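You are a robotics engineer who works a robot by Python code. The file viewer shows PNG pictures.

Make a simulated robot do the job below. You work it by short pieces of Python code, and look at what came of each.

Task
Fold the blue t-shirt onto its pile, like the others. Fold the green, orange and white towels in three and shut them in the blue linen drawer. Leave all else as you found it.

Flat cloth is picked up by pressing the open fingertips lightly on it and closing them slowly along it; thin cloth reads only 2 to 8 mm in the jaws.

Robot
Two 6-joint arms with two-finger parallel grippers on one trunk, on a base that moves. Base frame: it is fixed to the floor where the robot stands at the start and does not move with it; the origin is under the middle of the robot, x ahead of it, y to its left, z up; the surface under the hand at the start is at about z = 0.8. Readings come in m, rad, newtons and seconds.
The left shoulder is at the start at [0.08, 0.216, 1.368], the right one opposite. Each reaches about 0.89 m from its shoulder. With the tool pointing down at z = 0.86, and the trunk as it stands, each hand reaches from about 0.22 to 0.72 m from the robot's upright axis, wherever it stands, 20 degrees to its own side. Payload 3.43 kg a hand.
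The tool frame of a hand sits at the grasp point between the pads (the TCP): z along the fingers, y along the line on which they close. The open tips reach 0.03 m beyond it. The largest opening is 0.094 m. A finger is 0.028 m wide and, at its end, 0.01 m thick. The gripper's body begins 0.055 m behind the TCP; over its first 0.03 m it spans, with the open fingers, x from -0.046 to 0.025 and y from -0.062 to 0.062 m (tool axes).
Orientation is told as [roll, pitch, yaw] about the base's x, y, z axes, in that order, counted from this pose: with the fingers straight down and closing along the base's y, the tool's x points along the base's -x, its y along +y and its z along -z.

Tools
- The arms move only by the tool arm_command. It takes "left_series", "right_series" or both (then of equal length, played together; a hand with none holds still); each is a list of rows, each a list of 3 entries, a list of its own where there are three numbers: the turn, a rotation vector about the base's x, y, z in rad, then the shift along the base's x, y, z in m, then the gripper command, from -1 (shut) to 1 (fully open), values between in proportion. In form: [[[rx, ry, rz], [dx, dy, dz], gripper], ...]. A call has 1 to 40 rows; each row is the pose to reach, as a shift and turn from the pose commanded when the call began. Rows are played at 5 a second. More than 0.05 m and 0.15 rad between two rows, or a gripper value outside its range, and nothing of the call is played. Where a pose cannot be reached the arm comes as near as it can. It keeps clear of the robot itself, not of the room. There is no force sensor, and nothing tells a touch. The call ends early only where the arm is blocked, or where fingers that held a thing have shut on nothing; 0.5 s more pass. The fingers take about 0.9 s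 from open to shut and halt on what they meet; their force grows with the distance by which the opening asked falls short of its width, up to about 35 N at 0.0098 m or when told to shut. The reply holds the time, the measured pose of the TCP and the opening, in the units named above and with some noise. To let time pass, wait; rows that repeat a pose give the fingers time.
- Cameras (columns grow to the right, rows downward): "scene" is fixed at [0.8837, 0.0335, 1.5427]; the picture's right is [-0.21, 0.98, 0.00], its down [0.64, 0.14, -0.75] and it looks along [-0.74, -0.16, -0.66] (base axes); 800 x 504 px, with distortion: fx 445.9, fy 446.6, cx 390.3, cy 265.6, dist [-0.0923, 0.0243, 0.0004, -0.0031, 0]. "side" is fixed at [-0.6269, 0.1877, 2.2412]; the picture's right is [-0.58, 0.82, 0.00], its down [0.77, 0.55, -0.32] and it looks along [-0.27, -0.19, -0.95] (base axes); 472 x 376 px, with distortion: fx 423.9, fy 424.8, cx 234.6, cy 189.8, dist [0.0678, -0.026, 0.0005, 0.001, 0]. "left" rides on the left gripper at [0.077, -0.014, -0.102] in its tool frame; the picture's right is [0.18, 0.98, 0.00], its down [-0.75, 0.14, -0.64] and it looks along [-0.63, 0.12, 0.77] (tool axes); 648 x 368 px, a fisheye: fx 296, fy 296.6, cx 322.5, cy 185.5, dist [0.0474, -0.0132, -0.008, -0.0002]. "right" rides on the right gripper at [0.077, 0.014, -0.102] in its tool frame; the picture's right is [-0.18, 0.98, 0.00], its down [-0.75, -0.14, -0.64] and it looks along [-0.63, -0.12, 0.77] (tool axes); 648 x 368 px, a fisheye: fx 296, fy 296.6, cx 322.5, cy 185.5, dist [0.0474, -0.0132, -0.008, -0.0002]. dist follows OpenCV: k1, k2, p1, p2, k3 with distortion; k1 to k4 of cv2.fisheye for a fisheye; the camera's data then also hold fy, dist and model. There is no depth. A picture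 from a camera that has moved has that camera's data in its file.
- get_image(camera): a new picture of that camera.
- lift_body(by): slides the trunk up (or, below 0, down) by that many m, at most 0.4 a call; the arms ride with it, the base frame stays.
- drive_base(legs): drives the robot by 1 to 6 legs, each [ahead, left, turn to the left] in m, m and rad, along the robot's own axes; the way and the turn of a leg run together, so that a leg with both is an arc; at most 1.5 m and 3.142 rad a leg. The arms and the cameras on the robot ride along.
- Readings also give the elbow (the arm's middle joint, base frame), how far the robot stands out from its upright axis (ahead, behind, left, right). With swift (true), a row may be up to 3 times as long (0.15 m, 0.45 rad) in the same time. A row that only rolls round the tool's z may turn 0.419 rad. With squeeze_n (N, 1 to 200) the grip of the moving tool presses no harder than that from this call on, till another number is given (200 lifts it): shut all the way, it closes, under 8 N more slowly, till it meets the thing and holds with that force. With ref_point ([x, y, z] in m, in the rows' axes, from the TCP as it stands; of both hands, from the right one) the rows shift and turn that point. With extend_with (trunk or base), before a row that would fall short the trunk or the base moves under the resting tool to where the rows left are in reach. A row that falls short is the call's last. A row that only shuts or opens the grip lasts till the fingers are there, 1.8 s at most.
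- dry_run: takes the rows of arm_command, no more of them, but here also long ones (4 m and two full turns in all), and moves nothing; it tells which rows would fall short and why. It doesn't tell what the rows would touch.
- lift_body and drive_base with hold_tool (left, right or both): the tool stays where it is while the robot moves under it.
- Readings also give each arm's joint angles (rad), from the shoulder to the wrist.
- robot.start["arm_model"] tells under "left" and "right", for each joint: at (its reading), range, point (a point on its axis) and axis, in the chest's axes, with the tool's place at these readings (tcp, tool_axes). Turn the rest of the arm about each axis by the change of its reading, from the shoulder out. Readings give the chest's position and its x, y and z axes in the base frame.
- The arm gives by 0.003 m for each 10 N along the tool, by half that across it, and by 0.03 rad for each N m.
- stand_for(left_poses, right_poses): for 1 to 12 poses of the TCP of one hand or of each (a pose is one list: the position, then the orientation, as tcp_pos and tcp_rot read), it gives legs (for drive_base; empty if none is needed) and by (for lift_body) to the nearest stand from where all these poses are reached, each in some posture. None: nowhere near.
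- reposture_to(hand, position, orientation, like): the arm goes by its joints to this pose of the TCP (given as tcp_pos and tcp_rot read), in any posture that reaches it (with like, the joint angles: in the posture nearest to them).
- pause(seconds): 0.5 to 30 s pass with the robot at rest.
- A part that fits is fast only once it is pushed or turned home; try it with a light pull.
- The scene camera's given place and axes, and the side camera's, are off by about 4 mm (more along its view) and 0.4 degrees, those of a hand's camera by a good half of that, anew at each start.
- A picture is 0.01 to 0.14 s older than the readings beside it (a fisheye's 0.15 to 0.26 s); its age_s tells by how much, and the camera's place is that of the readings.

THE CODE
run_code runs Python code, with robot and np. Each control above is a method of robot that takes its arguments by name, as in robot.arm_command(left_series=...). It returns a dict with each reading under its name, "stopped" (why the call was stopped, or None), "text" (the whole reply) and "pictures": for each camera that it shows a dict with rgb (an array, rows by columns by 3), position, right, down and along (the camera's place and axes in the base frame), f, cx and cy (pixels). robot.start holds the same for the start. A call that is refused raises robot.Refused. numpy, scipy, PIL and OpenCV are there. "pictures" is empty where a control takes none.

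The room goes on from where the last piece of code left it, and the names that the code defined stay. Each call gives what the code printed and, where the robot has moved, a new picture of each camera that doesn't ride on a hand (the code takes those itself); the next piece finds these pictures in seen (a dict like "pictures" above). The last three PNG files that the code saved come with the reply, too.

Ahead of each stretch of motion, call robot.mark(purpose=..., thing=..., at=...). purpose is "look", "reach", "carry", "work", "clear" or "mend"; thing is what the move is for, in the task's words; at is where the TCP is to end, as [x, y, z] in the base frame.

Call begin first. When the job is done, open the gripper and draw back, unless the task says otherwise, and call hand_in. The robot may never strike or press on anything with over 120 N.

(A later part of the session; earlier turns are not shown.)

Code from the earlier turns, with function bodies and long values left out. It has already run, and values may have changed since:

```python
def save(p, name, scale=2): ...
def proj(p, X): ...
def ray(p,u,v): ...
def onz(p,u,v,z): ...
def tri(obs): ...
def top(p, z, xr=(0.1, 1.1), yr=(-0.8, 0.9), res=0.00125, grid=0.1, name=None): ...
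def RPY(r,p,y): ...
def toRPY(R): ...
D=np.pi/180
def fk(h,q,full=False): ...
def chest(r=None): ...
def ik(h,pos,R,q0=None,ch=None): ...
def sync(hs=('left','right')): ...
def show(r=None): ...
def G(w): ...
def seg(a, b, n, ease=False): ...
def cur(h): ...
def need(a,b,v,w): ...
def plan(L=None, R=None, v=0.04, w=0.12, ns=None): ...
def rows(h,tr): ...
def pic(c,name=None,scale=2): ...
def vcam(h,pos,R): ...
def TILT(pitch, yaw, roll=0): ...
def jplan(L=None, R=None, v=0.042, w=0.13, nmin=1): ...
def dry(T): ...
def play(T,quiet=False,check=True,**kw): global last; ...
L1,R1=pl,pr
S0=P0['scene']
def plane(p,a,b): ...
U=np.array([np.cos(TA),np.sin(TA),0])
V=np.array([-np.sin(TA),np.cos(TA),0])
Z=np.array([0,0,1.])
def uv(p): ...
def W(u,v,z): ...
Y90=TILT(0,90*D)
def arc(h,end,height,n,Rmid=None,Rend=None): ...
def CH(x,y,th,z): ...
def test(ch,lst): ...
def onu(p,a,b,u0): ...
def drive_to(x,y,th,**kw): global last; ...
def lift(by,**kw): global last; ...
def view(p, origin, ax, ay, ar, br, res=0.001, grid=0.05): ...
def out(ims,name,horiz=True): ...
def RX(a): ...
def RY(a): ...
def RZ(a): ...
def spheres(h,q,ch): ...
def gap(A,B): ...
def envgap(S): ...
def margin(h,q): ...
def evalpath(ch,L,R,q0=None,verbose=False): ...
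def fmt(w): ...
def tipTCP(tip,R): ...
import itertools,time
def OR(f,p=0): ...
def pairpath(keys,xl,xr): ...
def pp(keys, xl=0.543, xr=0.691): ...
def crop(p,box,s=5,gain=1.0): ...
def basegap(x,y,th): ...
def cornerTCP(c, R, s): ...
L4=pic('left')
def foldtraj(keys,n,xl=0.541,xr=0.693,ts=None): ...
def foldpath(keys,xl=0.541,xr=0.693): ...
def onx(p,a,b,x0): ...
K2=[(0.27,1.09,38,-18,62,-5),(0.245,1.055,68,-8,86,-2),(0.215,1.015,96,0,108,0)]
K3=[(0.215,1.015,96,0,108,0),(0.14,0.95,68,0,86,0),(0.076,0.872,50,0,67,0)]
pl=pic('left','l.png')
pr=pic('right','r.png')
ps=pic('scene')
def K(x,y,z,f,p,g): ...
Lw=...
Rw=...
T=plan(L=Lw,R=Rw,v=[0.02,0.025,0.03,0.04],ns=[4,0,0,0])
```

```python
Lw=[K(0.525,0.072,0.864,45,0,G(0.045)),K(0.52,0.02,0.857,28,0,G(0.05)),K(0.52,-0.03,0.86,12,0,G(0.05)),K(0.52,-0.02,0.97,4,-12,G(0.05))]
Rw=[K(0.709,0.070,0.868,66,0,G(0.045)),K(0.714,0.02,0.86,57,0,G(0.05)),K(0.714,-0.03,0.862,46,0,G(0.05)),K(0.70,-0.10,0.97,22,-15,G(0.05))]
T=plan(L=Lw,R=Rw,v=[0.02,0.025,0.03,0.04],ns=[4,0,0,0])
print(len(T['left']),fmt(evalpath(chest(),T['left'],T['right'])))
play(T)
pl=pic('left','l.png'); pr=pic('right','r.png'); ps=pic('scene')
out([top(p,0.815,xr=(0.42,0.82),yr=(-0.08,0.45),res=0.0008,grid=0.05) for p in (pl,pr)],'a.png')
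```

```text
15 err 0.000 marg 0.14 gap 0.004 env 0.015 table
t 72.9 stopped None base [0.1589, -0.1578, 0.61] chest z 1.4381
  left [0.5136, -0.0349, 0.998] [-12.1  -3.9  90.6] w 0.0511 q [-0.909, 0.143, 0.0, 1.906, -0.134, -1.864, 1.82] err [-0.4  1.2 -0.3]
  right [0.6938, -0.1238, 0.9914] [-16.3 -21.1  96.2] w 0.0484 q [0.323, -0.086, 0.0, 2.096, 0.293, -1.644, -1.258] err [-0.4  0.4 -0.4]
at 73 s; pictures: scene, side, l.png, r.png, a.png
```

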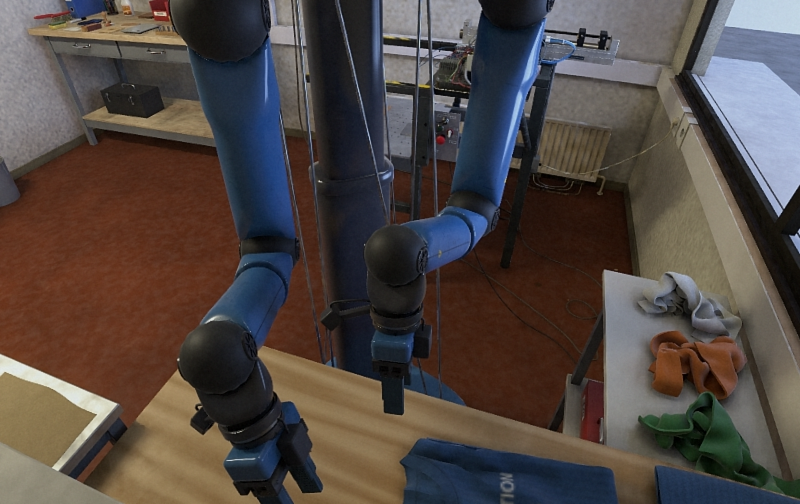

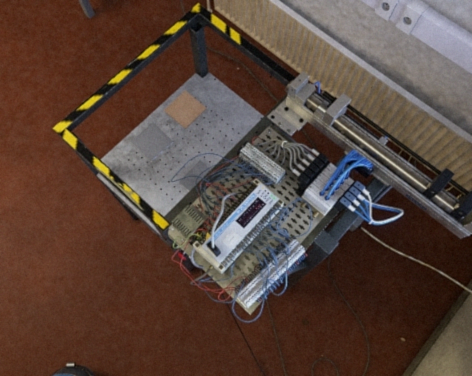

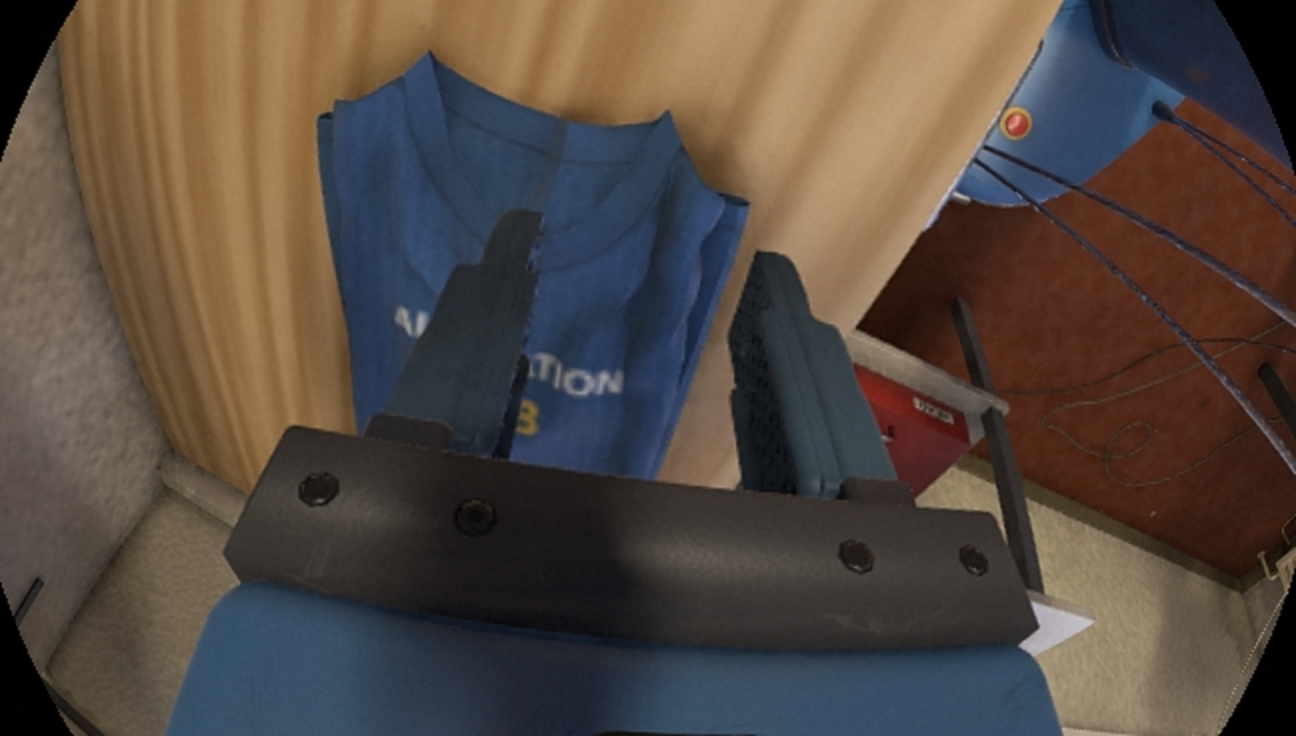

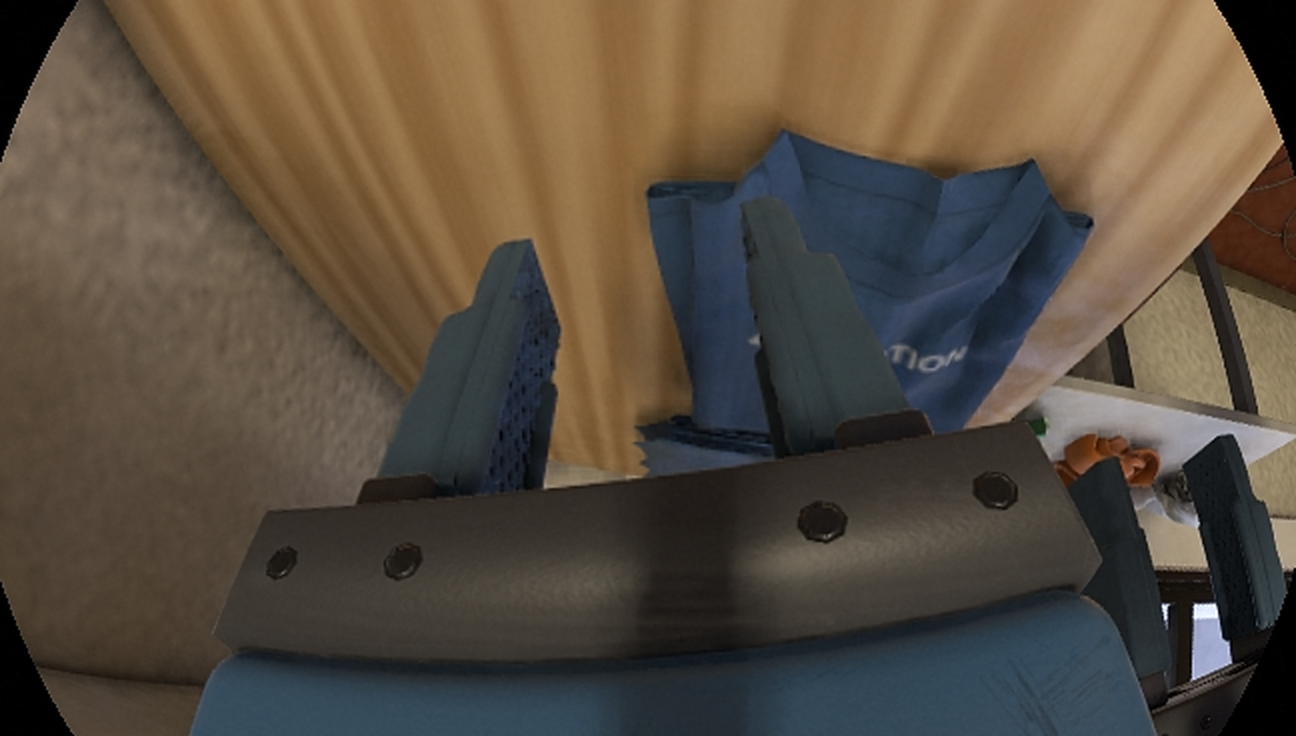

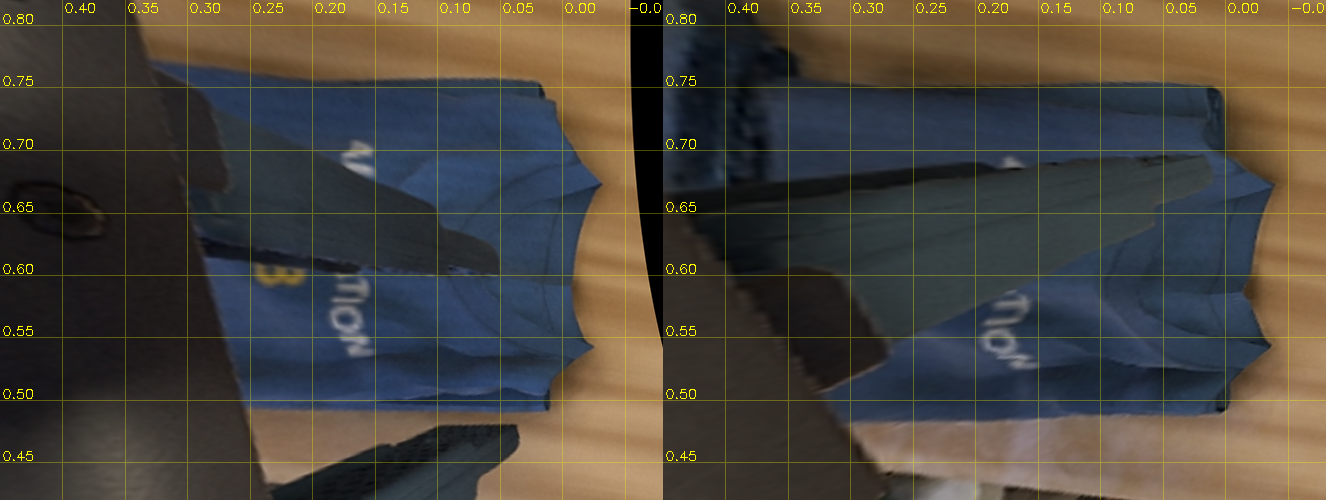

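```python
L7,R7=pl,pr
def tv(p,z,ur,vr,res=0.0008,grid=0.05):
    # top view in table axes: up = +u, left = +v (column labels are -v)
    return view(p,Z*z,-V,U,(-vr[1],-vr[0]),ur,res,grid)
print('pile near-right top',tri([(S0,657,467),(L4,643/2,14/2)]))
out([tv(p,0.836,(0.36,0.84),(0.42,0.82),0.0009) for p in (L1,L4,S0)],'a.png')
print('collar tips',tri([(L7,430/2,51/2),(R7,783/2,129/2)]),tri([(L7,668/2,111/2),(R7,1032/2,158/2)]))
print('hem corners',tri([(L7,319/2,117/2),(R7,648/2,189/2)]),tri([(L7,748/2,203/2),(R7,1092/2,218/2)]))
print('far shoulder',tri([(L7,336/2,101/2),(R7,690/2,198/2)]))
```

```text
pile near-right top (array([0.48441632, 0.40525739, 0.82441439]), [array([-1.2, -0.2]), array([-1.6,  0.6])])
collar tips (array([ 0.67383334, -0.03064754,  0.80863779]), [array([ 1.8, -1.5]), array([-1.4,  1.9])]) (array([ 0.54077832, -0.0245986 ,  0.80619006]), [array([ 3.3, -2.6]), array([-2.7,  2.6])])
hem corners (array([0.75397824, 0.01939545, 0.80873197]), [array([ 2.2, -1.8]), array([-1.6,  2.4])]) (array([0.48915151, 0.01131136, 0.80799216]), [array([ 3.5, -2.7]), array([-2.7,  2.5])])
far shoulder (array([ 0.72118664, -0.00235492,  0.83329973]), [array([ 1. , -0.8]), array([-0.7,  1.1])])
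at 73 s; pictures: a.png
```

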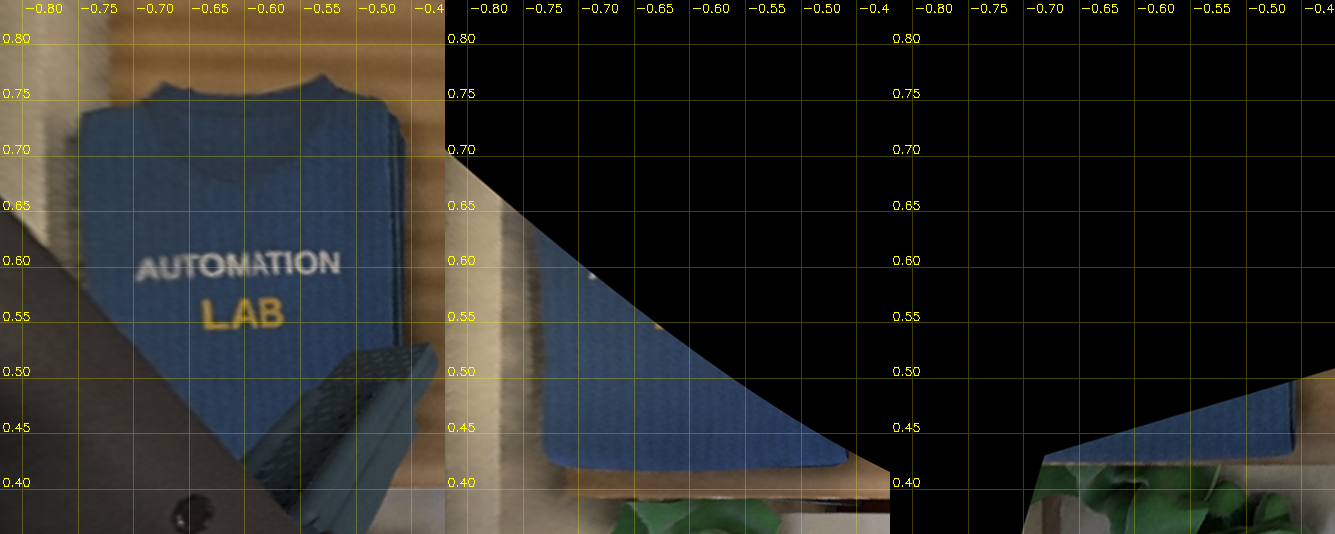

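```python
def POR(psi,f):
    # pair facing psi (rad), tool leaning forward by f (deg), camera ahead-side up
    return RZ(psi+90*D)@RX(-f*D)@Y90
def pairpose(c,psi,fl,fr,half=0.0735,g=-1):
    c=np.asarray(c,float); lat=np.array([-np.sin(psi),np.cos(psi),0]); o=[]
    for s,f in ((1,fl),(-1,fr)):
        Rm=POR(psi,f); o.append((cornerTCP(c+s*half*lat,Rm,-1),Rm,g))
    return o
def ppath(keys): 
    x=[pairpose(k[:3],k[3]*D,k[4],k[5]) for k in keys]; return [a for a,b in x],[b for a,b in x]
PK=[(0.622,0.045,0.81,-90,38,8),(0.62,0.06,0.95,-78,42,22),(0.60,0.08,1.08,-62,50,42),(0.58,0.10,1.17,-50,58,58)]
res=[]
for y,th,z,u in itertools.product((0.05,0.0),(-5,-15,-25,-35),(1.36,1.44),(0.12,0.17)):
    x=(u+0.128*y)/0.9918; b=basegap(x,y,th*D)
    w=evalpath(CH(x,y,th*D,z),*ppath(PK)); res.append((round(w['err'],3),-min(w['gap'],0.02)-min(w['marg'],0.1)*0.1,u,y,th,z,fmt(w),b))
for r in sorted(res,key=lambda r:r[:2])[:8]: print(r[2:])
LK=[(*W(0.44,0.60,1.17),-5.8,58,58),(*W(0.58,0.604,1.0),-5.8,45,45),(*W(0.707,0.607,0.852),-5.8,38,38)]
res=[]
for v,th,z,u in itertools.product((0.04,0.08),(20,30,40),(1.25,1.32,1.40),(0.16,0.19)):
    x,y,_=W(u,v,0); b=basegap(x,y,th*D)
    w=evalpath(CH(x,y,th*D,z),*ppath(LK)); res.append((round(w['err'],3),-min(w['gap'],0.02)-min(w['marg'],0.1)*0.1,u,v,th,z,fmt(w),b))
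for r in sorted(res,key=lambda r:r[:2])[:10]: print(r[2:])
```

```text
(0.12, 0.0, -35, 1.44, 'err 0.007 marg -0.08 gap -0.073 env 0.066 table', {'leg': 0.193, 'cart': 0.169, 'cable': 0.093})
(0.12, 0.05, -35, 1.44, 'err 0.012 marg 0.00 gap -0.049 env 0.066 table', {'leg': 0.224, 'cart': 0.118, 'cable': 0.093})
(0.12, 0.0, -25, 1.44, 'err 0.025 marg 0.00 gap -0.035 env 0.066 table', {'leg': 0.169, 'cart': 0.14, 'cable': 0.102})
(0.12, 0.05, -25, 1.44, 'err 0.027 marg 0.00 gap -0.009 env 0.066 table', {'leg': 0.204, 'cart': 0.089, 'cable': 0.102})
(0.17, 0.0, -35, 1.44, 'err 0.030 marg 0.00 gap -0.091 env 0.066 table', {'leg': 0.158, 'cart': 0.162, 'cable': 0.043})
(0.17, 0.05, -35, 1.44, 'err 0.031 marg 0.00 gap -0.078 env 0.066 table', {'leg': 0.193, 'cart': 0.112, 'cable': 0.043})
(0.12, 0.0, -35, 1.36, 'err 0.037 marg 0.00 gap -0.080 env 0.066 table', {'leg': 0.193, 'cart': 0.169, 'cable': 0.093})
(0.12, 0.05, -35, 1.36, 'err 0.040 marg 0.00 gap -0.054 env 0.066 table', {'leg': 0.224, 'cart': 0.118, 'cable': 0.093})
(0.16, 0.04, 30, 1.25, 'err 0.002 marg 0.00 gap 0.019 env 0.068 pile', {'leg': 0.215, 'cart': 0.042, 'cable': 0.049})
(0.16, 0.08, 30, 1.32, 'err 0.006 marg 0.00 gap 0.019 env 0.068 pile', {'leg': 0.255, 'cart': 0.002, 'cable': 0.049})
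(0.16, 0.08, 20, 1.25, 'err 0.006 marg -0.08 gap 0.018 env 0.068 pile', {'leg': 0.226, 'cart': 0.002, 'cable': 0.053})
(0.19, 0.04, 30, 1.25, 'err 0.009 marg 0.00 gap 0.018 env 0.068 pile', {'leg': 0.212, 'cart': 0.042, 'cable': 0.019})
(0.19, 0.04, 30, 1.32, 'err 0.011 marg -0.08 gap 0.014 env 0.068 pile', {'leg': 0.212, 'cart': 0.042, 'cable': 0.019})
(0.19, 0.08, 20, 1.25, 'err 0.011 marg 0.00 gap 0.004 env 0.068 pile', {'leg': 0.221, 'cart': 0.002, 'cable': 0.023})
(0.19, 0.08, 20, 1.32, 'err 0.011 marg -0.08 gap -0.001 env 0.068 pile', {'leg': 0.221, 'cart': 0.002, 'cable': 0.023})
(0.19, 0.08, 30, 1.32, 'err 0.013 marg 0.00 gap 0.019 env 0.068 pile', {'leg': 0.251, 'cart': 0.002, 'cable': 0.019})
(0.19, 0.08, 30, 1.4, 'err 0.013 marg -0.08 gap 0.012 env 0.068 pile', {'leg': 0.251, 'cart': 0.002, 'cable': 0.019})
(0.16, 0.08, 30, 1.25, 'err 0.014 marg 0.00 gap 0.019 env 0.068 pile', {'leg': 0.255, 'cart': 0.002, 'cable': 0.049})
at 73 s; pictures: none, as the robot has not moved
```

```python
from scipy.optimize import minimize
def POR(psi,f,s=0):
    # pair facing psi; tool leaning forward by f and pointing to the left by s (deg)
    return RZ(psi+90*D)@RY(-s*D)@RX(-f*D)@Y90
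def pairpose(c,psi,fl,fr,sl=0,sr=0,half=0.0735,g=-1):
    c=np.asarray(c,float); lat=np.array([-np.sin(psi),np.cos(psi),0]); o=[]
    for k,f,s in ((1,fl,sl),(-1,fr,sr)):
        Rm=POR(psi,f,s); o.append((cornerTCP(c+k*half*lat,Rm,-1),Rm,g))
    return o
def ppath(keys): 
    x=[pairpose(k[:3],k[3]*D,*k[4:]) for k in keys]; return [a for a,b in x],[b for a,b in x]
print(POR(0,0,20)[:,2],POR(0,20,0)[:,2])
def wristik(h,pos,R,ch,q0=None):
    # closed form ik, unlimited joints
    cp,cR=ch; p=cR.T@(np.asarray(pos)-cp); Rl=cR.T@R
    sg=1 if h=='left' else -1
    w=p-Rl[:,2]*0.205-np.array([0.0797,sg*0.2157,0.0002])
    return w
def bestlean(ch,c,psi,x0,ws=0.0004,fix=None):
    q0={'left':np.array([0,0.3,0,1.5,0,-1.5,0.]),'right':np.array([0,0.3,0,1.5,0,-1.5,0.])}
    rel=psi*D-np.arctan2(ch[1][1,0],ch[1][0,0]); q0['left'][6]=rel+np.pi if rel<0 else rel-np.pi; q0['right'][6]=-q0['left'][6]
    def cost(x):
        a,b=pairpose(c,psi*D,*x); w=evalpath(ch,[a],[b],q0=q0)
        return 30*w['err']+max(0,0.12-w['marg'])+10*max(0,0.018-w['gap'])+ws*(abs(x[0]-x0[0])+abs(x[1]-x0[1])+2*abs(x[2])+2*abs(x[3])),w
    r=minimize(lambda x:cost(x)[0],np.array(x0,float),method='Nelder-Mead',options=dict(maxfev=120,initial_simplex=np.vstack([x0,np.array(x0)+12*np.eye(4)])))
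    return np.round(r.x),cost(r.x)[1]
evalpath(CH(0.127,0.05,-25*D,1.44),*ppath(PK),verbose=True)
x,y,_=W(0.16,0.04,0); evalpath(CH(x,y,30*D,1.28),*ppath(LK),verbose=True)
```

```text
[ 7.59437276e-17  3.42020143e-01 -9.39692621e-01] [ 3.42020143e-01 -7.59437276e-17 -9.39692621e-01]
left [0.696 0.052 0.842] [ 0.35  0.17  0.    1.24  0.67 -1.4   1.54] 0.000 0.066 table | right [0.548 0.035 0.842] [-0.94  0.47  0.    0.94 -0.12 -1.48 -1.05] 0.000 0.090 table | gap 0.037
left [0.69  0.085 0.982] [ 0.46  0.05  0.    1.8   0.72 -1.66  1.9 ] 0.000 0.150 shelf | right [0.548 0.043 0.983] [-1.05  0.48  0.    1.32 -0.38 -1.93 -1.28] 0.000 0.225 table | gap 0.026
left [0.658 0.127 1.11 ] [ 0.62 -0.03  0.    2.26  0.84 -1.78  2.26] 0.000 0.173 shelf | right [0.531 0.054 1.112] [-1.22  0.45  0.    1.61 -0.87 -2.01 -1.73] 0.027 0.285 shelf | gap 0.019
left [0.625 0.161 1.198] [ 0.79 -0.06  0.    2.55  0.97 -1.82  2.51] 0.000 0.224 shelf | right [0.512 0.067 1.198] [-1.35  0.47  0.    1.75 -1.22 -2.01 -2.08] 0.011 0.319 table | gap -0.009
left [0.503 0.614 1.198] [ 0.56  0.73  0.    1.98  0.99 -1.92  2.71] 0.000 0.080 wall | right [0.488 0.467 1.198] [-1.09  1.09  0.    1.13 -1.18 -2.   -2.09] 0.000 0.227 wall | gap 0.019
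left [0.649 0.599 1.031] [ 0.25  0.66  0.    1.55  0.57 -1.63  2.48] 0.000 0.075 wall | right [0.634 0.453 1.031] [-0.8   0.9   0.    1.08 -0.79 -1.76 -1.96] 0.000 0.206 pile | gap 0.019
left [0.779 0.585 0.884] [ 0.06  0.98  0.    0.51  0.48 -1.    2.29] 0.000 0.068 pile | right [0.764 0.439 0.884] [-0.57  1.12  0.    0.22 -0.67 -1.14 -1.73] 0.006 0.069 pile | gap 0.025
at 73 s; pictures: none, as the robot has not moved
```

```python
x,y,_=W(0.165,0.05,0); print(x,y,basegap(x,y,30*D))
chq=CH(x,y,30*D,1.30)
CK=[((0.622,0.045,0.812),-90,(38,5,0,0)),((0.625,0.14,0.95),-78,(42,15,0,0)),((0.615,0.26,1.07),-52,(55,40,0,0)),((0.58,0.39,1.16),-25,(62,62,0,0)),(W(0.44,0.60,1.17),-5.8,(62,62,0,0)),(W(0.58,0.604,1.0),-5.8,(48,48,0,0)),(W(0.707,0.607,0.852),-5.8,(40,42,0,0))]
for c,psi,x0 in CK:
    xb,w=bestlean(chq,c,psi,x0); print(np.round(c,3),psi,xb,fmt(w),np.round(w['q']['left'],2),np.round(w['q']['right'],2))
```

```text
0.17004073228646255 0.02848068404170758 {'leg': 0.224, 'cart': 0.032, 'cable': 0.044}
[0.622 0.045 0.812] -90 [ 38. -10.   0.   1.] err 0.000 marg 0.12 gap 0.061 env 0.068 table [-0.66  0.66  0.    0.93  0.66 -1.5   1.69] [ 0.02 -0.32  0.    2.32  0.15 -1.89 -1.01]
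[0.625 0.14  0.95 ] -78 [ 76. -50.  -0.   5.] err 0.000 marg 0.12 gap 0.117 env 0.103 table [-0.3   0.52  0.    1.21  1.33 -1.63  1.73] [ 0.29 -0.21  0.    2.39  0.94 -1.88 -1.14]
[0.615 0.26  1.07 ] -52 [ 38.  36. -65.  45.] err 0.021 marg -0.27 gap 0.050 env 0.099 shelf [-0.11  1.32  0.    0.03  1.07 -2.01  2.43] [-0.99  0.24  0.    2.27 -1.25 -2.01 -1.37]
[0.58 0.39 1.16] -25 [62. 62.  0. 48.] err 0.000 marg 0.12 gap 0.032 env 0.171 table [ 0.24  0.59  0.    2.07  1.02 -1.84  2.67] [-1.09  0.56  0.    1.93 -1.45 -1.89 -1.56]
[0.513 0.539 1.17 ] -5.8 [62. 72.  0.  2.] err 0.000 marg 0.12 gap 0.018 env 0.080 wall [ 0.58  0.62  0.    2.04  1.03 -1.84  2.67] [-1.15  0.95  0.    1.17 -1.4  -1.89 -2.03]
[0.653 0.525 1.   ] -5.8 [48. 48.  0.  0.] err 0.000 marg 0.27 gap 0.018 env 0.076 wall [ 0.26  0.58  0.    1.6   0.61 -1.56  2.45] [-0.82  0.83  0.    1.12 -0.84 -1.74 -1.94]
[0.779 0.512 0.852] -5.8 [40. 42.  1.  3.] err 0.000 marg 0.12 gap 0.022 env 0.062 pile [ 0.06  0.88  0.    0.62  0.5  -0.99  2.28] [-0.59  0.97  0.    0.42 -0.73 -1.16 -1.69]
at 73 s; pictures: none, as the robot has not moved
```

```python
for zc in (1.438,):
    chq=CH(x,y,30*D,zc)
    CK=[((0.622,0.045,0.812),-90,(38,0,0,0)),((0.635,0.16,0.95),-70,(42,5,0,10)),((0.625,0.29,1.06),-42,(50,30,0,15)),((0.58,0.42,1.16),-20,(55,52,0,10)),(W(0.45,0.60,1.17),-5.8,(55,55,0,0)),(W(0.57,0.604,1.09),-5.8,(48,48,0,0))]
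    for c,psi,x0 in CK:
        xb,w=bestlean(chq,c,psi,x0); print(np.round(c,3),psi,xb,fmt(w),np.round(w['q']['left'],2),np.round(w['q']['right'],2))
```

```text
[0.622 0.045 0.812] -90 [33. -0. 12. -0.] err 0.000 marg 0.12 gap 0.029 env 0.071 table [-0.7   0.7   0.    0.42  0.68 -0.93  1.32] [-0.11 -0.29  0.    1.87  0.   -1.58 -0.93]
[0.635 0.16  0.95 ] -70 [42. -3. -0.  8.] err 0.000 marg 0.12 gap 0.067 env 0.155 shelf [-0.39  0.5   0.    1.17  0.71 -1.5   1.8 ] [-0.31 -0.12  0.    2.15 -0.01 -1.89 -1.1 ]
[0.625 0.29  1.06 ] -42 [50. 19.  0. 29.] err 0.000 marg 0.12 gap 0.088 env 0.208 shelf [-0.07  0.36  0.    1.68  0.79 -1.6   2.16] [-0.72  0.08  0.    2.19 -0.54 -1.89 -1.35]
[0.58 0.42 1.16] -20 [55. 52. -0. 28.] err 0.000 marg 0.12 gap 0.060 env 0.167 wall [ 0.26  0.37  0.    1.96  0.85 -1.71  2.42] [-1.01  0.45  0.    1.8  -1.08 -1.89 -1.58]
[0.523 0.538 1.17 ] -5.8 [56. 55.  0.  2.] err 0.000 marg 0.12 gap 0.018 env 0.080 wall [ 0.53  0.4   0.    1.93  0.88 -1.71  2.41] [-1.07  0.83  0.    1.16 -1.04 -1.89 -1.83]
[0.643 0.526 1.09 ] -5.8 [51. 48. -0.  0.] err 0.000 marg 0.34 gap 0.018 env 0.076 wall [ 0.28  0.49  0.    1.56  0.66 -1.44  2.36] [-0.84  0.79  0.    1.04 -0.84 -1.67 -1.84]
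at 73 s; pictures: none, as the robot has not moved
```

```python
robot.mark(purpose='reach',thing='folded blue t-shirt, collar end',at=[0.727,0.06,0.84])
drive_to(0.170,0.028,30*D)
RL=POR(-90*D,34,-5.5); RR=POR(-90*D,4,5.5)
gl=cornerTCP([0.727,0.056,0.803],RL,-1); gr=cornerTCP([0.516,0.058,0.803],RR,-1)
T=jplan(L=(gl+[0,0.01,0.07],RL,G(0.06)),R=(gr+[0,0,0.07],RR,G(0.06)),v=0.035)
print(len(T['left']),fmt(evalpath(chest(),T['left'],T['right'])),dry(T))
T1=plan(L=[([0.60,0.20,0.99],POR(-90*D,22,5),G(0.055)),(gl+[0,0.01,0.07],RL,G(0.06))],R=[([0.62,-0.04,0.96],POR(-90*D,-8,10),G(0.055)),(gr+[0,0,0.07],RR,G(0.06))],v=0.035)
print(len(T1['left']),fmt(evalpath(chest(),T1['left'],T1['right'])),dry(T1))
```

```text
t 74.7 stopped None base [0.1734, 0.0263, 0.526] chest z 1.4381
  left [0.5339, 0.1173, 0.9985] [-12.1  -4.2  85.8] w 0.0511 q [-0.909, 0.145, 0.0, 1.904, -0.134, -1.864, 1.82] err [0. 0. 0.]
  right [0.7066, 0.0145, 0.9918] [-16.3 -21.3  91.3] w 0.0484 q [0.321, -0.084, 0.0, 2.093, 0.295, -1.646, -1.258] err [0. 0. 0.]
jplan: no ik left [-0.64  0.93  0.    0.22  0.64 -1.15  1.47] 0.025948062593402703
12 err 0.026 marg -0.08 gap -0.050 env 0.143 shelf left hand would fall short: row 3, 4, 12 (row 3: the arm would meet the other arm; short by 0.005 m and 0.017 rad; the last pose is in reach with the trunk moved by -0.1 m; with extend_with the robot looks for a place from which the rows are in reach)
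right hand would fall short: row 4 (row 4: the arm would meet the other arm; short by 0.012 m and 0.017 rad; no clear posture reaches the last pose from here; it does with the base 0.1 m ahead and 0.0 to the left; it does with the tool turned by [0.192, -0.192, 0.035] rad about the base axes; with extend_with the robot looks for a place from which the rows are in reach)
10 err 0.026 marg -0.08 gap 0.080 env 0.137 shelf left hand would fall short: row 10 (row 10: the arm is stretched; short by 0.035 m and 0.052 rad; the last pose is in reach with the trunk moved by -0.1 m; with extend_with the robot looks for a place from which the rows are in reach)
at 75 s; pictures: scene, side
```

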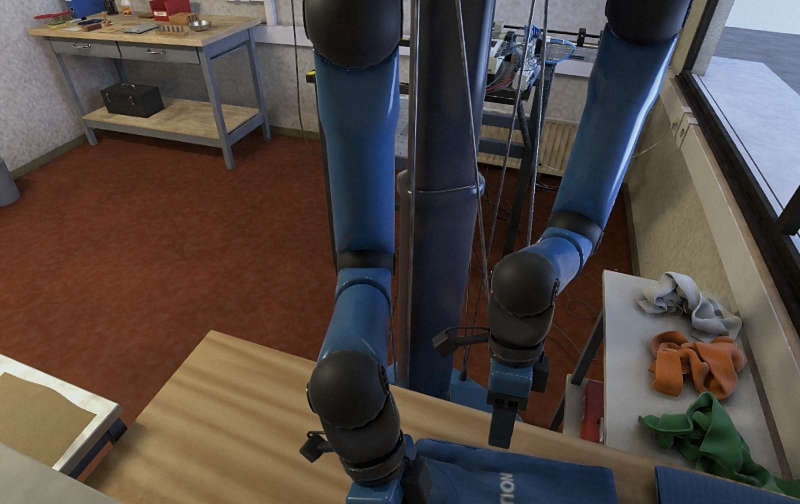

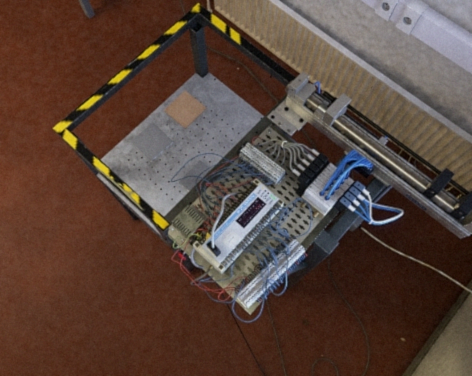

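```python
cp,cR=chest(); chl=(cp-Z*0.13,cR)
evalpath(chl,[(gl,RL),(gl-[0.024,0,0],RL)],[(gr,RR),(gr+[0.024,0,0],RR)],verbose=True)
T1=plan(L=[([0.62,0.18,1.0],POR(-90*D,18,3),G(0.055)),(gl+[0,0.0,0.165],RL,G(0.06))],R=[([0.61,-0.03,0.995],POR(-90*D,-10,10),G(0.055)),(gr+[0,0,0.165],RR,G(0.06))],v=0.035)
print(len(T1['left']),fmt(evalpath(chest(),T1['left'],T1['right'])),dry(T1))
```

```text
left [0.73  0.061 0.836] [-0.65  1.01  0.    0.22  0.63 -1.28  1.53] 0.006 0.066 table | right [0.513 0.046 0.834] [-0.37 -0.31  0.    2.26 -0.13 -1.95 -0.72] 0.000 0.080 table | gap 0.072
left [0.706 0.061 0.836] [-0.65  1.09  0.    0.03  0.65 -1.24  1.46] 0.008 0.061 table | right [0.537 0.046 0.834] [-0.29 -0.26  0.    2.23 -0.13 -1.95 -0.8 ] 0.000 0.080 table | gap 0.070
9 err 0.010 marg 0.00 gap 0.066 env 0.070 shelf right hand would fall short: row 9 (row 9: joint 5 at its end (1 is at the shoulder); short by 0.02 m and 0.052 rad; no clear posture reaches the last pose from here; it does with the base 0.1 m ahead and 0.0 to the left; it does with the tool turned by [0.192, -0.192, 0.035] rad about the base axes; with extend_with the robot looks for a place from which the rows are in reach)
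at 75 s; pictures: scene, side
```

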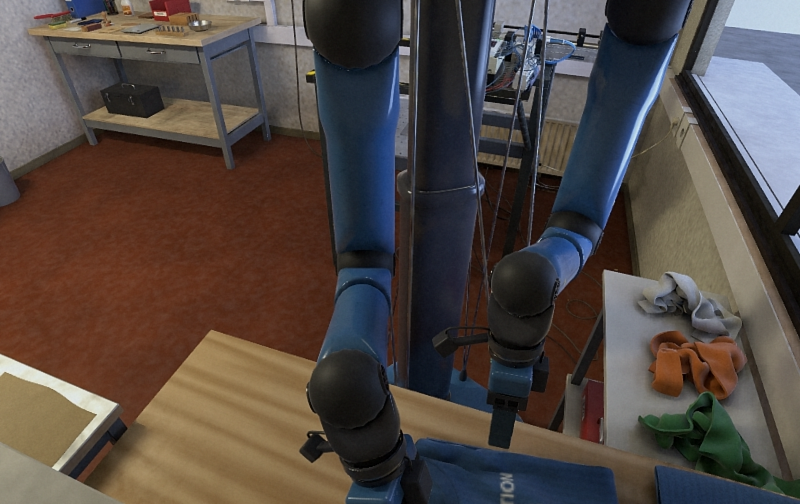

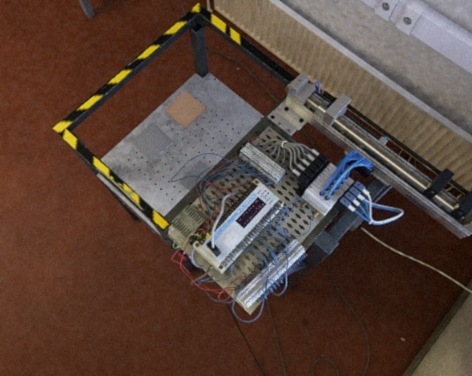

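```python
for dz in (0.13,0.16):
  for fl,sl,fr in [(22,-3,-10),(28,-3,-12),(18,-4,-15),(25,0,-20)]:
    RL=POR(-90*D,fl,sl); RR=POR(-90*D,fr,5.5)
    gl=cornerTCP([0.727,0.056,0.803],RL,-1); gr=cornerTCP([0.516,0.045,0.803],RR,1)
    w=evalpath((cp-Z*dz,cR),[(gl+Z*0.03,RL),(gl,RL),(gl-[0.024,0,0],RL)],[(gr+Z*0.03,RR),(gr,RR),(gr+[0.024,0,0],RR)])
    print(dz,fl,sl,fr,fmt(w),np.round(ik('left',gl,RL,ch=(cp-Z*dz,cR),q0=[-0.6,0.7,0,0.8,0.5,-1.4,1.5])[0],2))
```

```text
0.13 22 -3 -10 err 0.000 marg 0.07 gap 0.060 env 0.077 table [-0.72  0.97  0.    0.37  0.4  -1.33  1.68]
0.13 28 -3 -12 err 0.000 marg 0.08 gap 0.066 env 0.071 table [-0.69  0.95  0.    0.38  0.51 -1.33  1.62]
0.13 18 -4 -15 err 0.011 marg -0.27 gap 0.071 env 0.073 table [-0.75  1.05  0.    0.22  0.34 -1.28  1.7 ]
0.13 25 0 -20 err 0.000 marg 0.13 gap 0.066 env 0.075 table [-0.71  0.85  0.    0.6   0.44 -1.39  1.68]
0.16 22 -3 -10 err 0.000 marg 0.05 gap 0.060 env 0.077 table [-0.72  0.89  0.    0.62  0.39 -1.49  1.75]
0.16 28 -3 -12 err 0.000 marg 0.08 gap 0.066 env 0.071 table [-0.69  0.87  0.    0.63  0.5  -1.48  1.7 ]
0.16 18 -4 -15 err 0.000 marg 0.06 gap 0.062 env 0.078 table [-0.75  0.94  0.    0.54  0.33 -1.48  1.77]
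0.16 25 0 -20 err 0.000 marg 0.05 gap 0.066 env 0.075 table [-0.71  0.82  0.    0.76  0.43 -1.5   1.73]
at 75 s; pictures: none, as the robot has not moved
```

```python
RL=POR(-90*D,24,-4); RR=POR(-90*D,-15,5.5)
gl=cornerTCP([0.727,0.058,0.803],RL,-1); gr=cornerTCP([0.516,0.047,0.803],RR,1)
T1=plan(L=[([0.62,0.18,1.01],POR(-90*D,15,3),G(0.055)),(gl+[0,0.0,0.185],RL,G(0.06))],R=[([0.61,-0.01,1.01],POR(-90*D,-20,12),G(0.055)),(gr+[0,0,0.185],RR,G(0.06))],v=0.035)
print(len(T1['left']),fmt(evalpath(chest(),T1['left'],T1['right'])),dry(T1))
play(T1)
lift(-0.145)
pl=pic('left','l.png'); pr=pic('right','r.png')
out([top(p,0.812,xr=(0.44,0.80),yr=(-0.06,0.2),res=0.0005,grid=0.025) for p in (pl,pr)],'a.png')
```

```text
9 err 0.000 marg 0.08 gap 0.060 env 0.063 shelf every row is in reach
t 77.4 stopped None base [0.1697, 0.0264, 0.529] chest z 1.4381
  left [0.7302, 0.0609, 1.0206] [ 4.5 24.1 91.9] w 0.0605 q [-0.705, 0.887, 0.0, 0.703, 0.428, -1.581, 1.77] err [ 0.9  3.5 -0.4]
  right [0.5133, 0.056, 1.0205] [ -5.7 -14.9  91.5] w 0.0593 q [-0.164, -0.387, 0.0, 2.491, 0.145, -1.861, -0.834] err [0.4 3.2 0. ]
t 79.7 stopped None base [0.1698, 0.0264, 0.529] chest z 1.2932
  left [0.7299, 0.0611, 0.8761] [ 4.5 24.1 91.9] w 0.0605 q [-0.705, 0.888, 0.0, 0.703, 0.428, -1.581, 1.77] err [0. 0. 0.]
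  right [0.5133, 0.0563, 0.8763] [ -5.8 -14.9  91.6] w 0.0593 q [-0.162, -0.386, 0.0, 2.491, 0.145, -1.862, -0.834] err [0. 0. 0.]
at 80 s; pictures: scene, side, l.png, r.png, a.png
```

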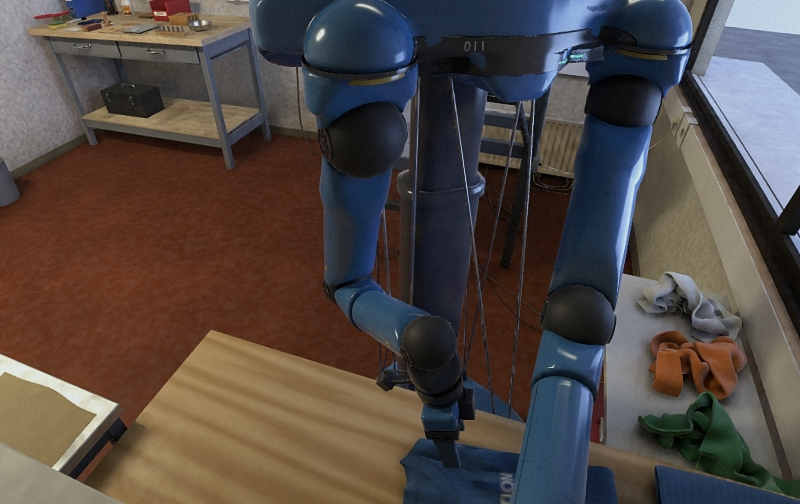

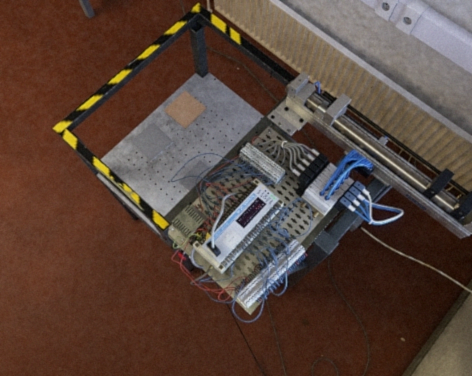

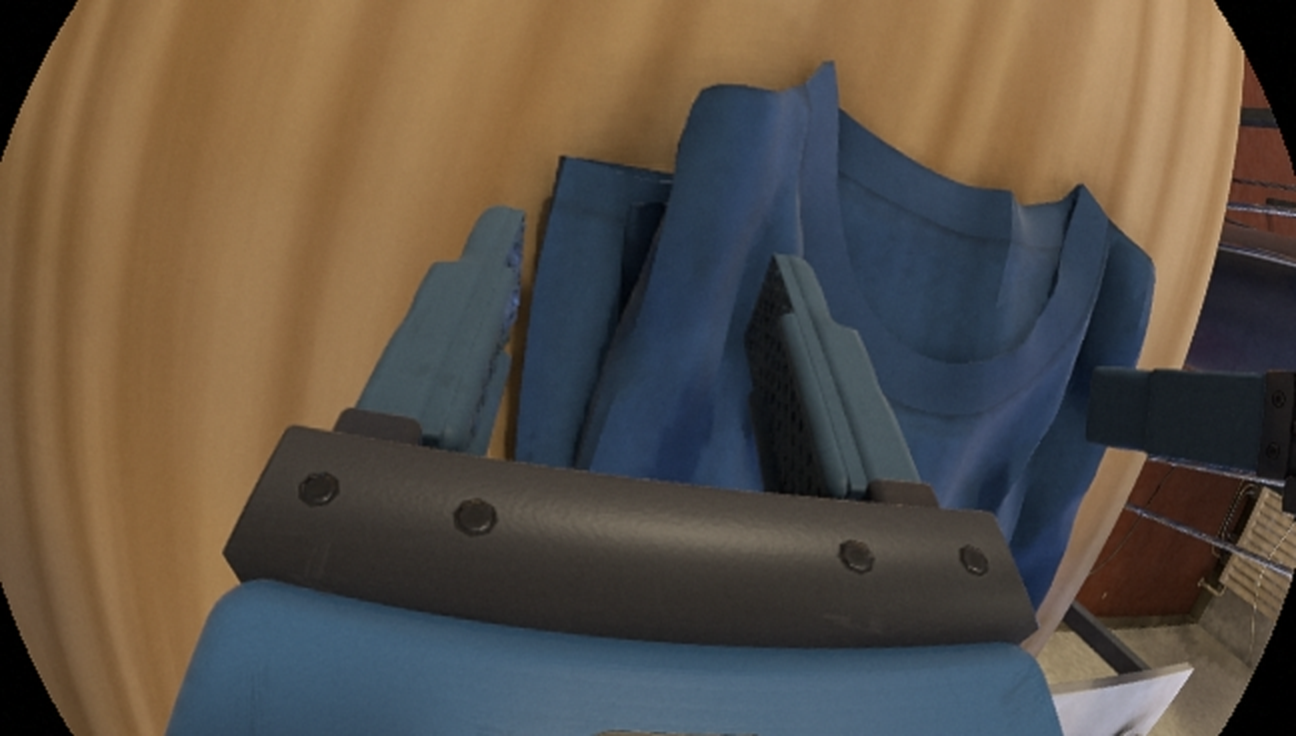

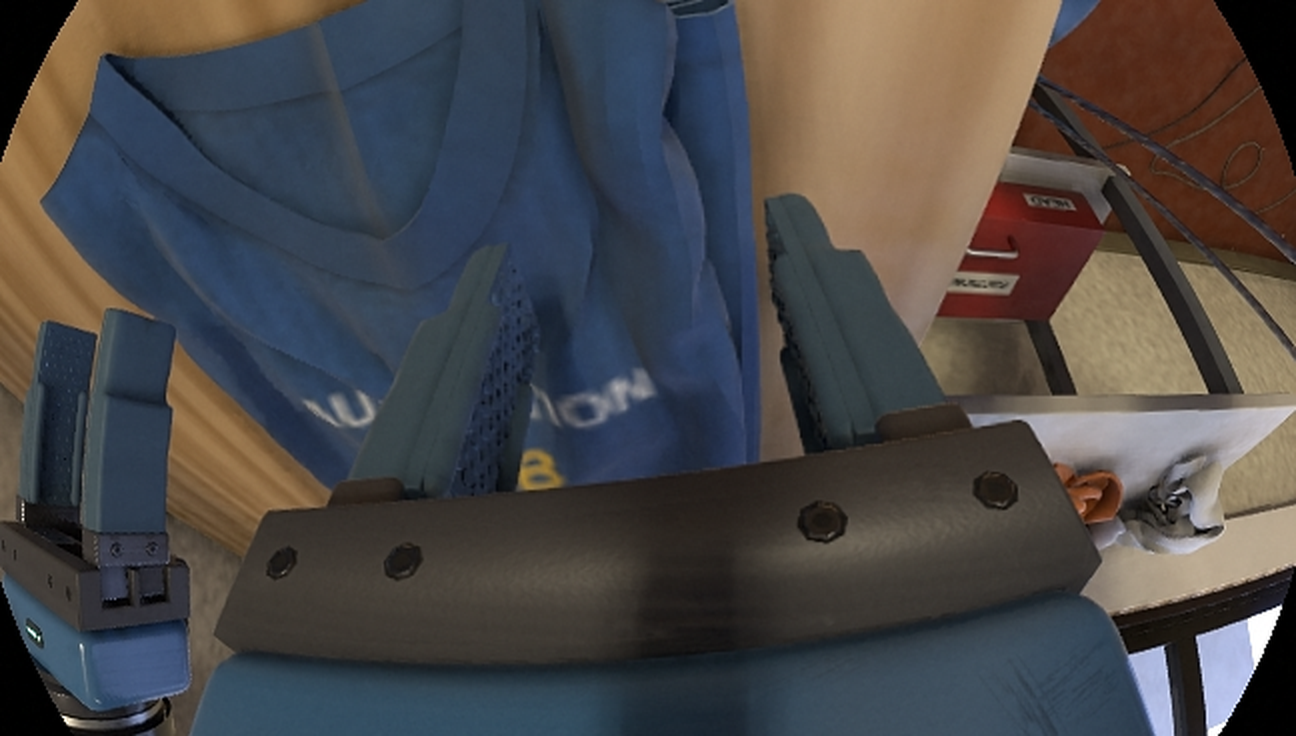

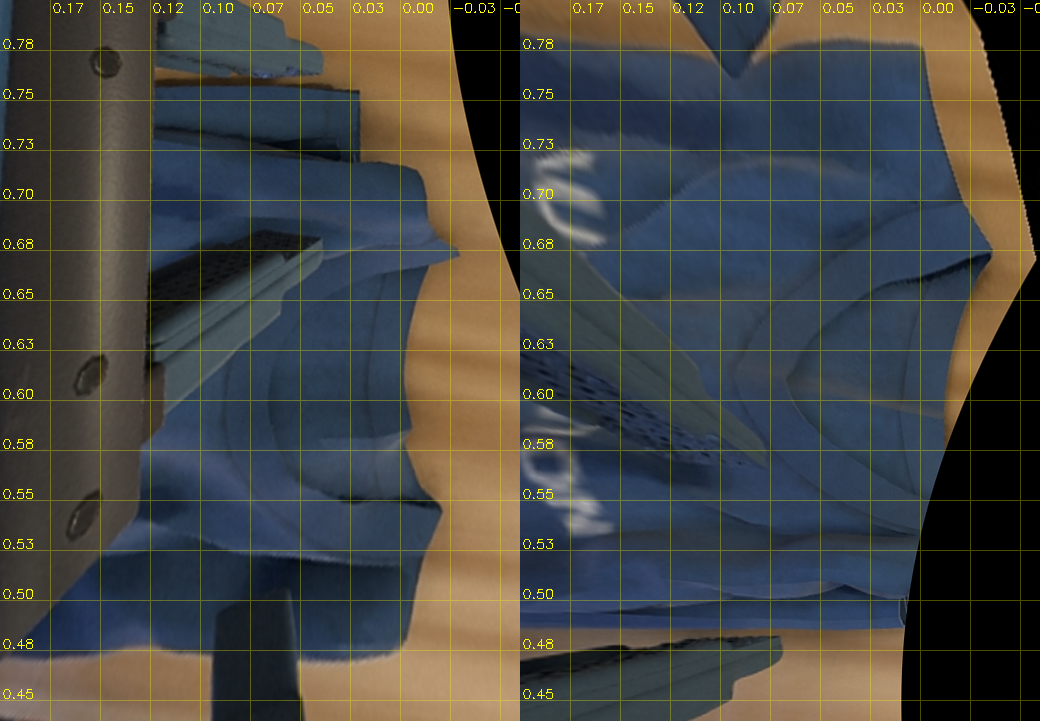

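```python
gl=cornerTCP([0.730,0.060,0.8035],RL,-1); gr=cornerTCP([0.513,0.047,0.8035],RR,1)
T=plan(L=[(gl+Z*0.014,RL,G(0.064)),(gl,None,None)],R=[(gr+Z*0.014,RR,G(0.06)),(gr,None,None)],v=[0.018,0.005])
play(T)
pl=pic('left','l.png'); pr=pic('right','r.png')
```

```text
t 81.2 stopped None base [0.1698, 0.0264, 0.529] chest z 1.2933
  left [0.7321, 0.0593, 0.8393] [ 4.2 24.1 91.7] w 0.0644 q [-0.707, 0.969, 0.0, 0.424, 0.433, -1.396, 1.686] err [-0.2 -0.1  2.8]
  right [0.5095, 0.0528, 0.8373] [ -6.2 -14.8  91.7] w 0.0597 q [-0.164, -0.449, 0.0, 2.4, 0.136, -1.703, -0.857] err [-0.4  0.   1.3]
at 81 s; pictures: scene, side, l.png, r.png
```

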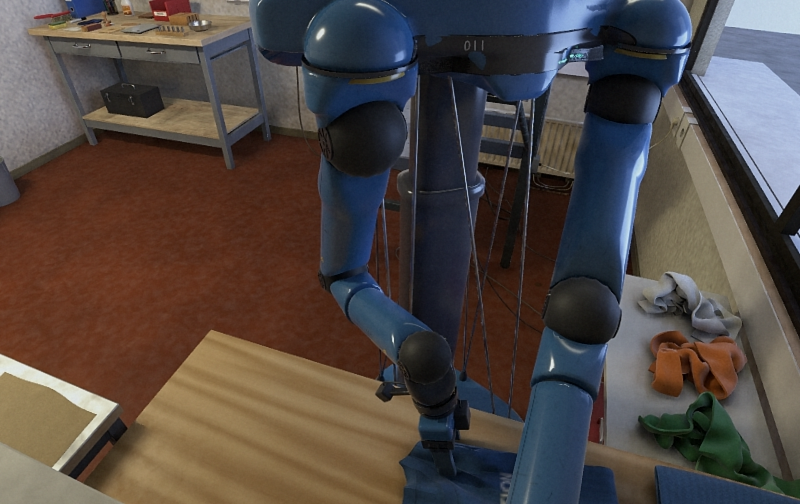

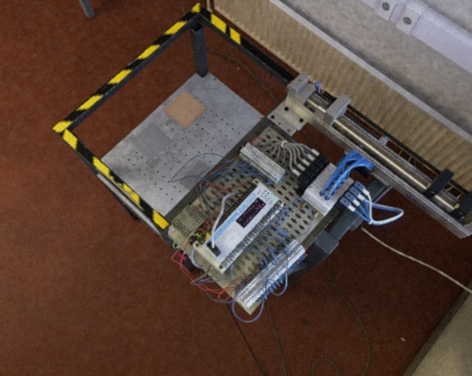

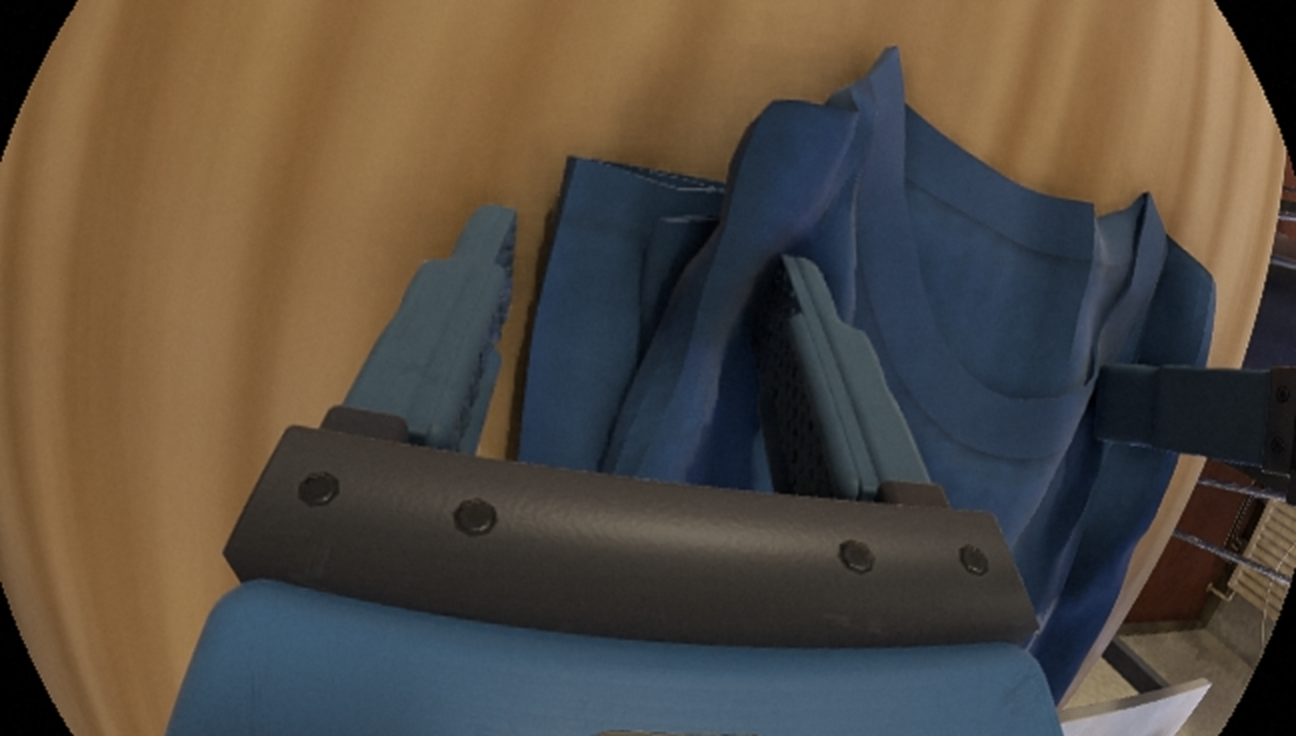

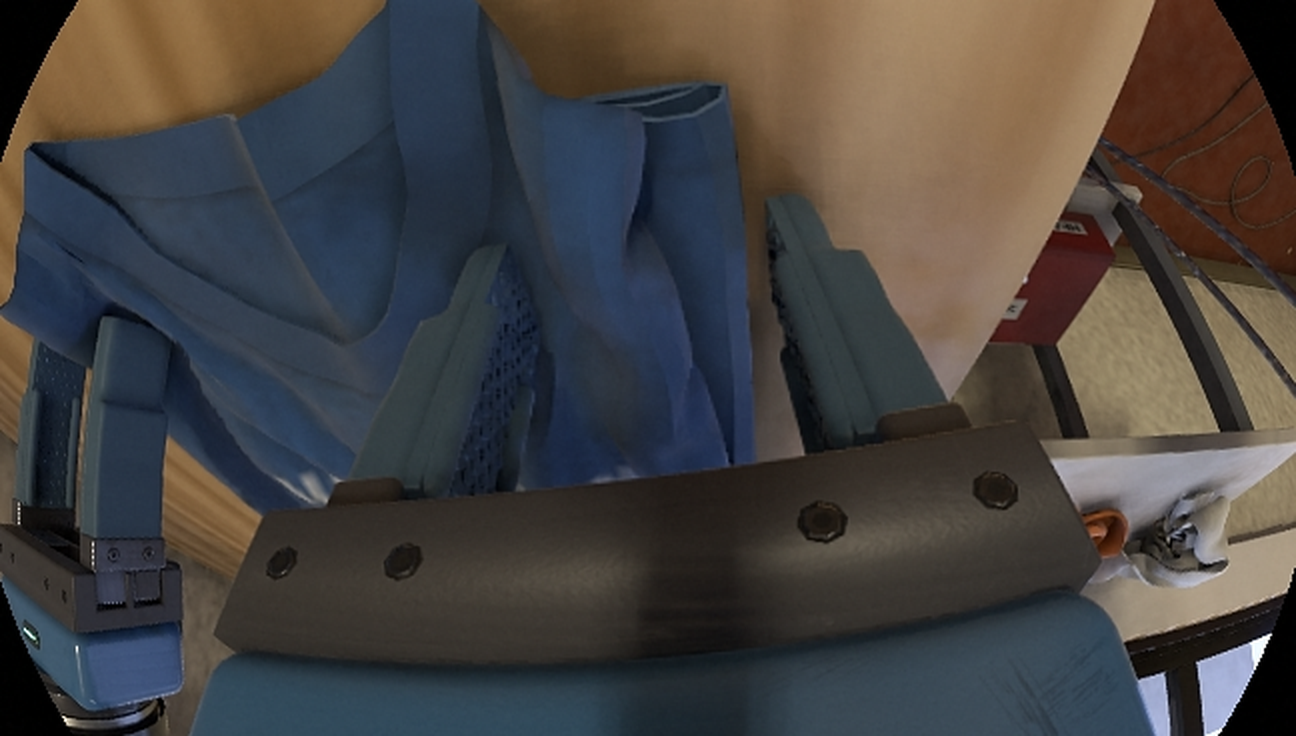

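```python
T=plan(L=[(gl+[-0.025,0,0.001],None,-1),(None,None,None)],R=[(gr+[0.023,0,0],None,-1),(None,None,None)],ns=[9,1])
play(T)
pl=pic('left','l.png'); pr=pic('right','r.png')
```

```text
t 83.5 stopped None base [0.1697, 0.0264, 0.529] chest z 1.2932
  left [0.708, 0.0596, 0.8414] [ 3.7 24.  91.5] w 0.0074 q [-0.716, 0.789, 0.0, 0.785, 0.422, -1.552, 1.766] err [0.7 0.2 3.9]
  right [0.5311, 0.0525, 0.8396] [ -5.9 -14.7  91.6] w 0.009 q [-0.093, -0.387, 0.0, 2.368, 0.155, -1.749, -0.92] err [-1.8 -0.3  3.6]
at 83 s; pictures: scene, side, l.png, r.png
```

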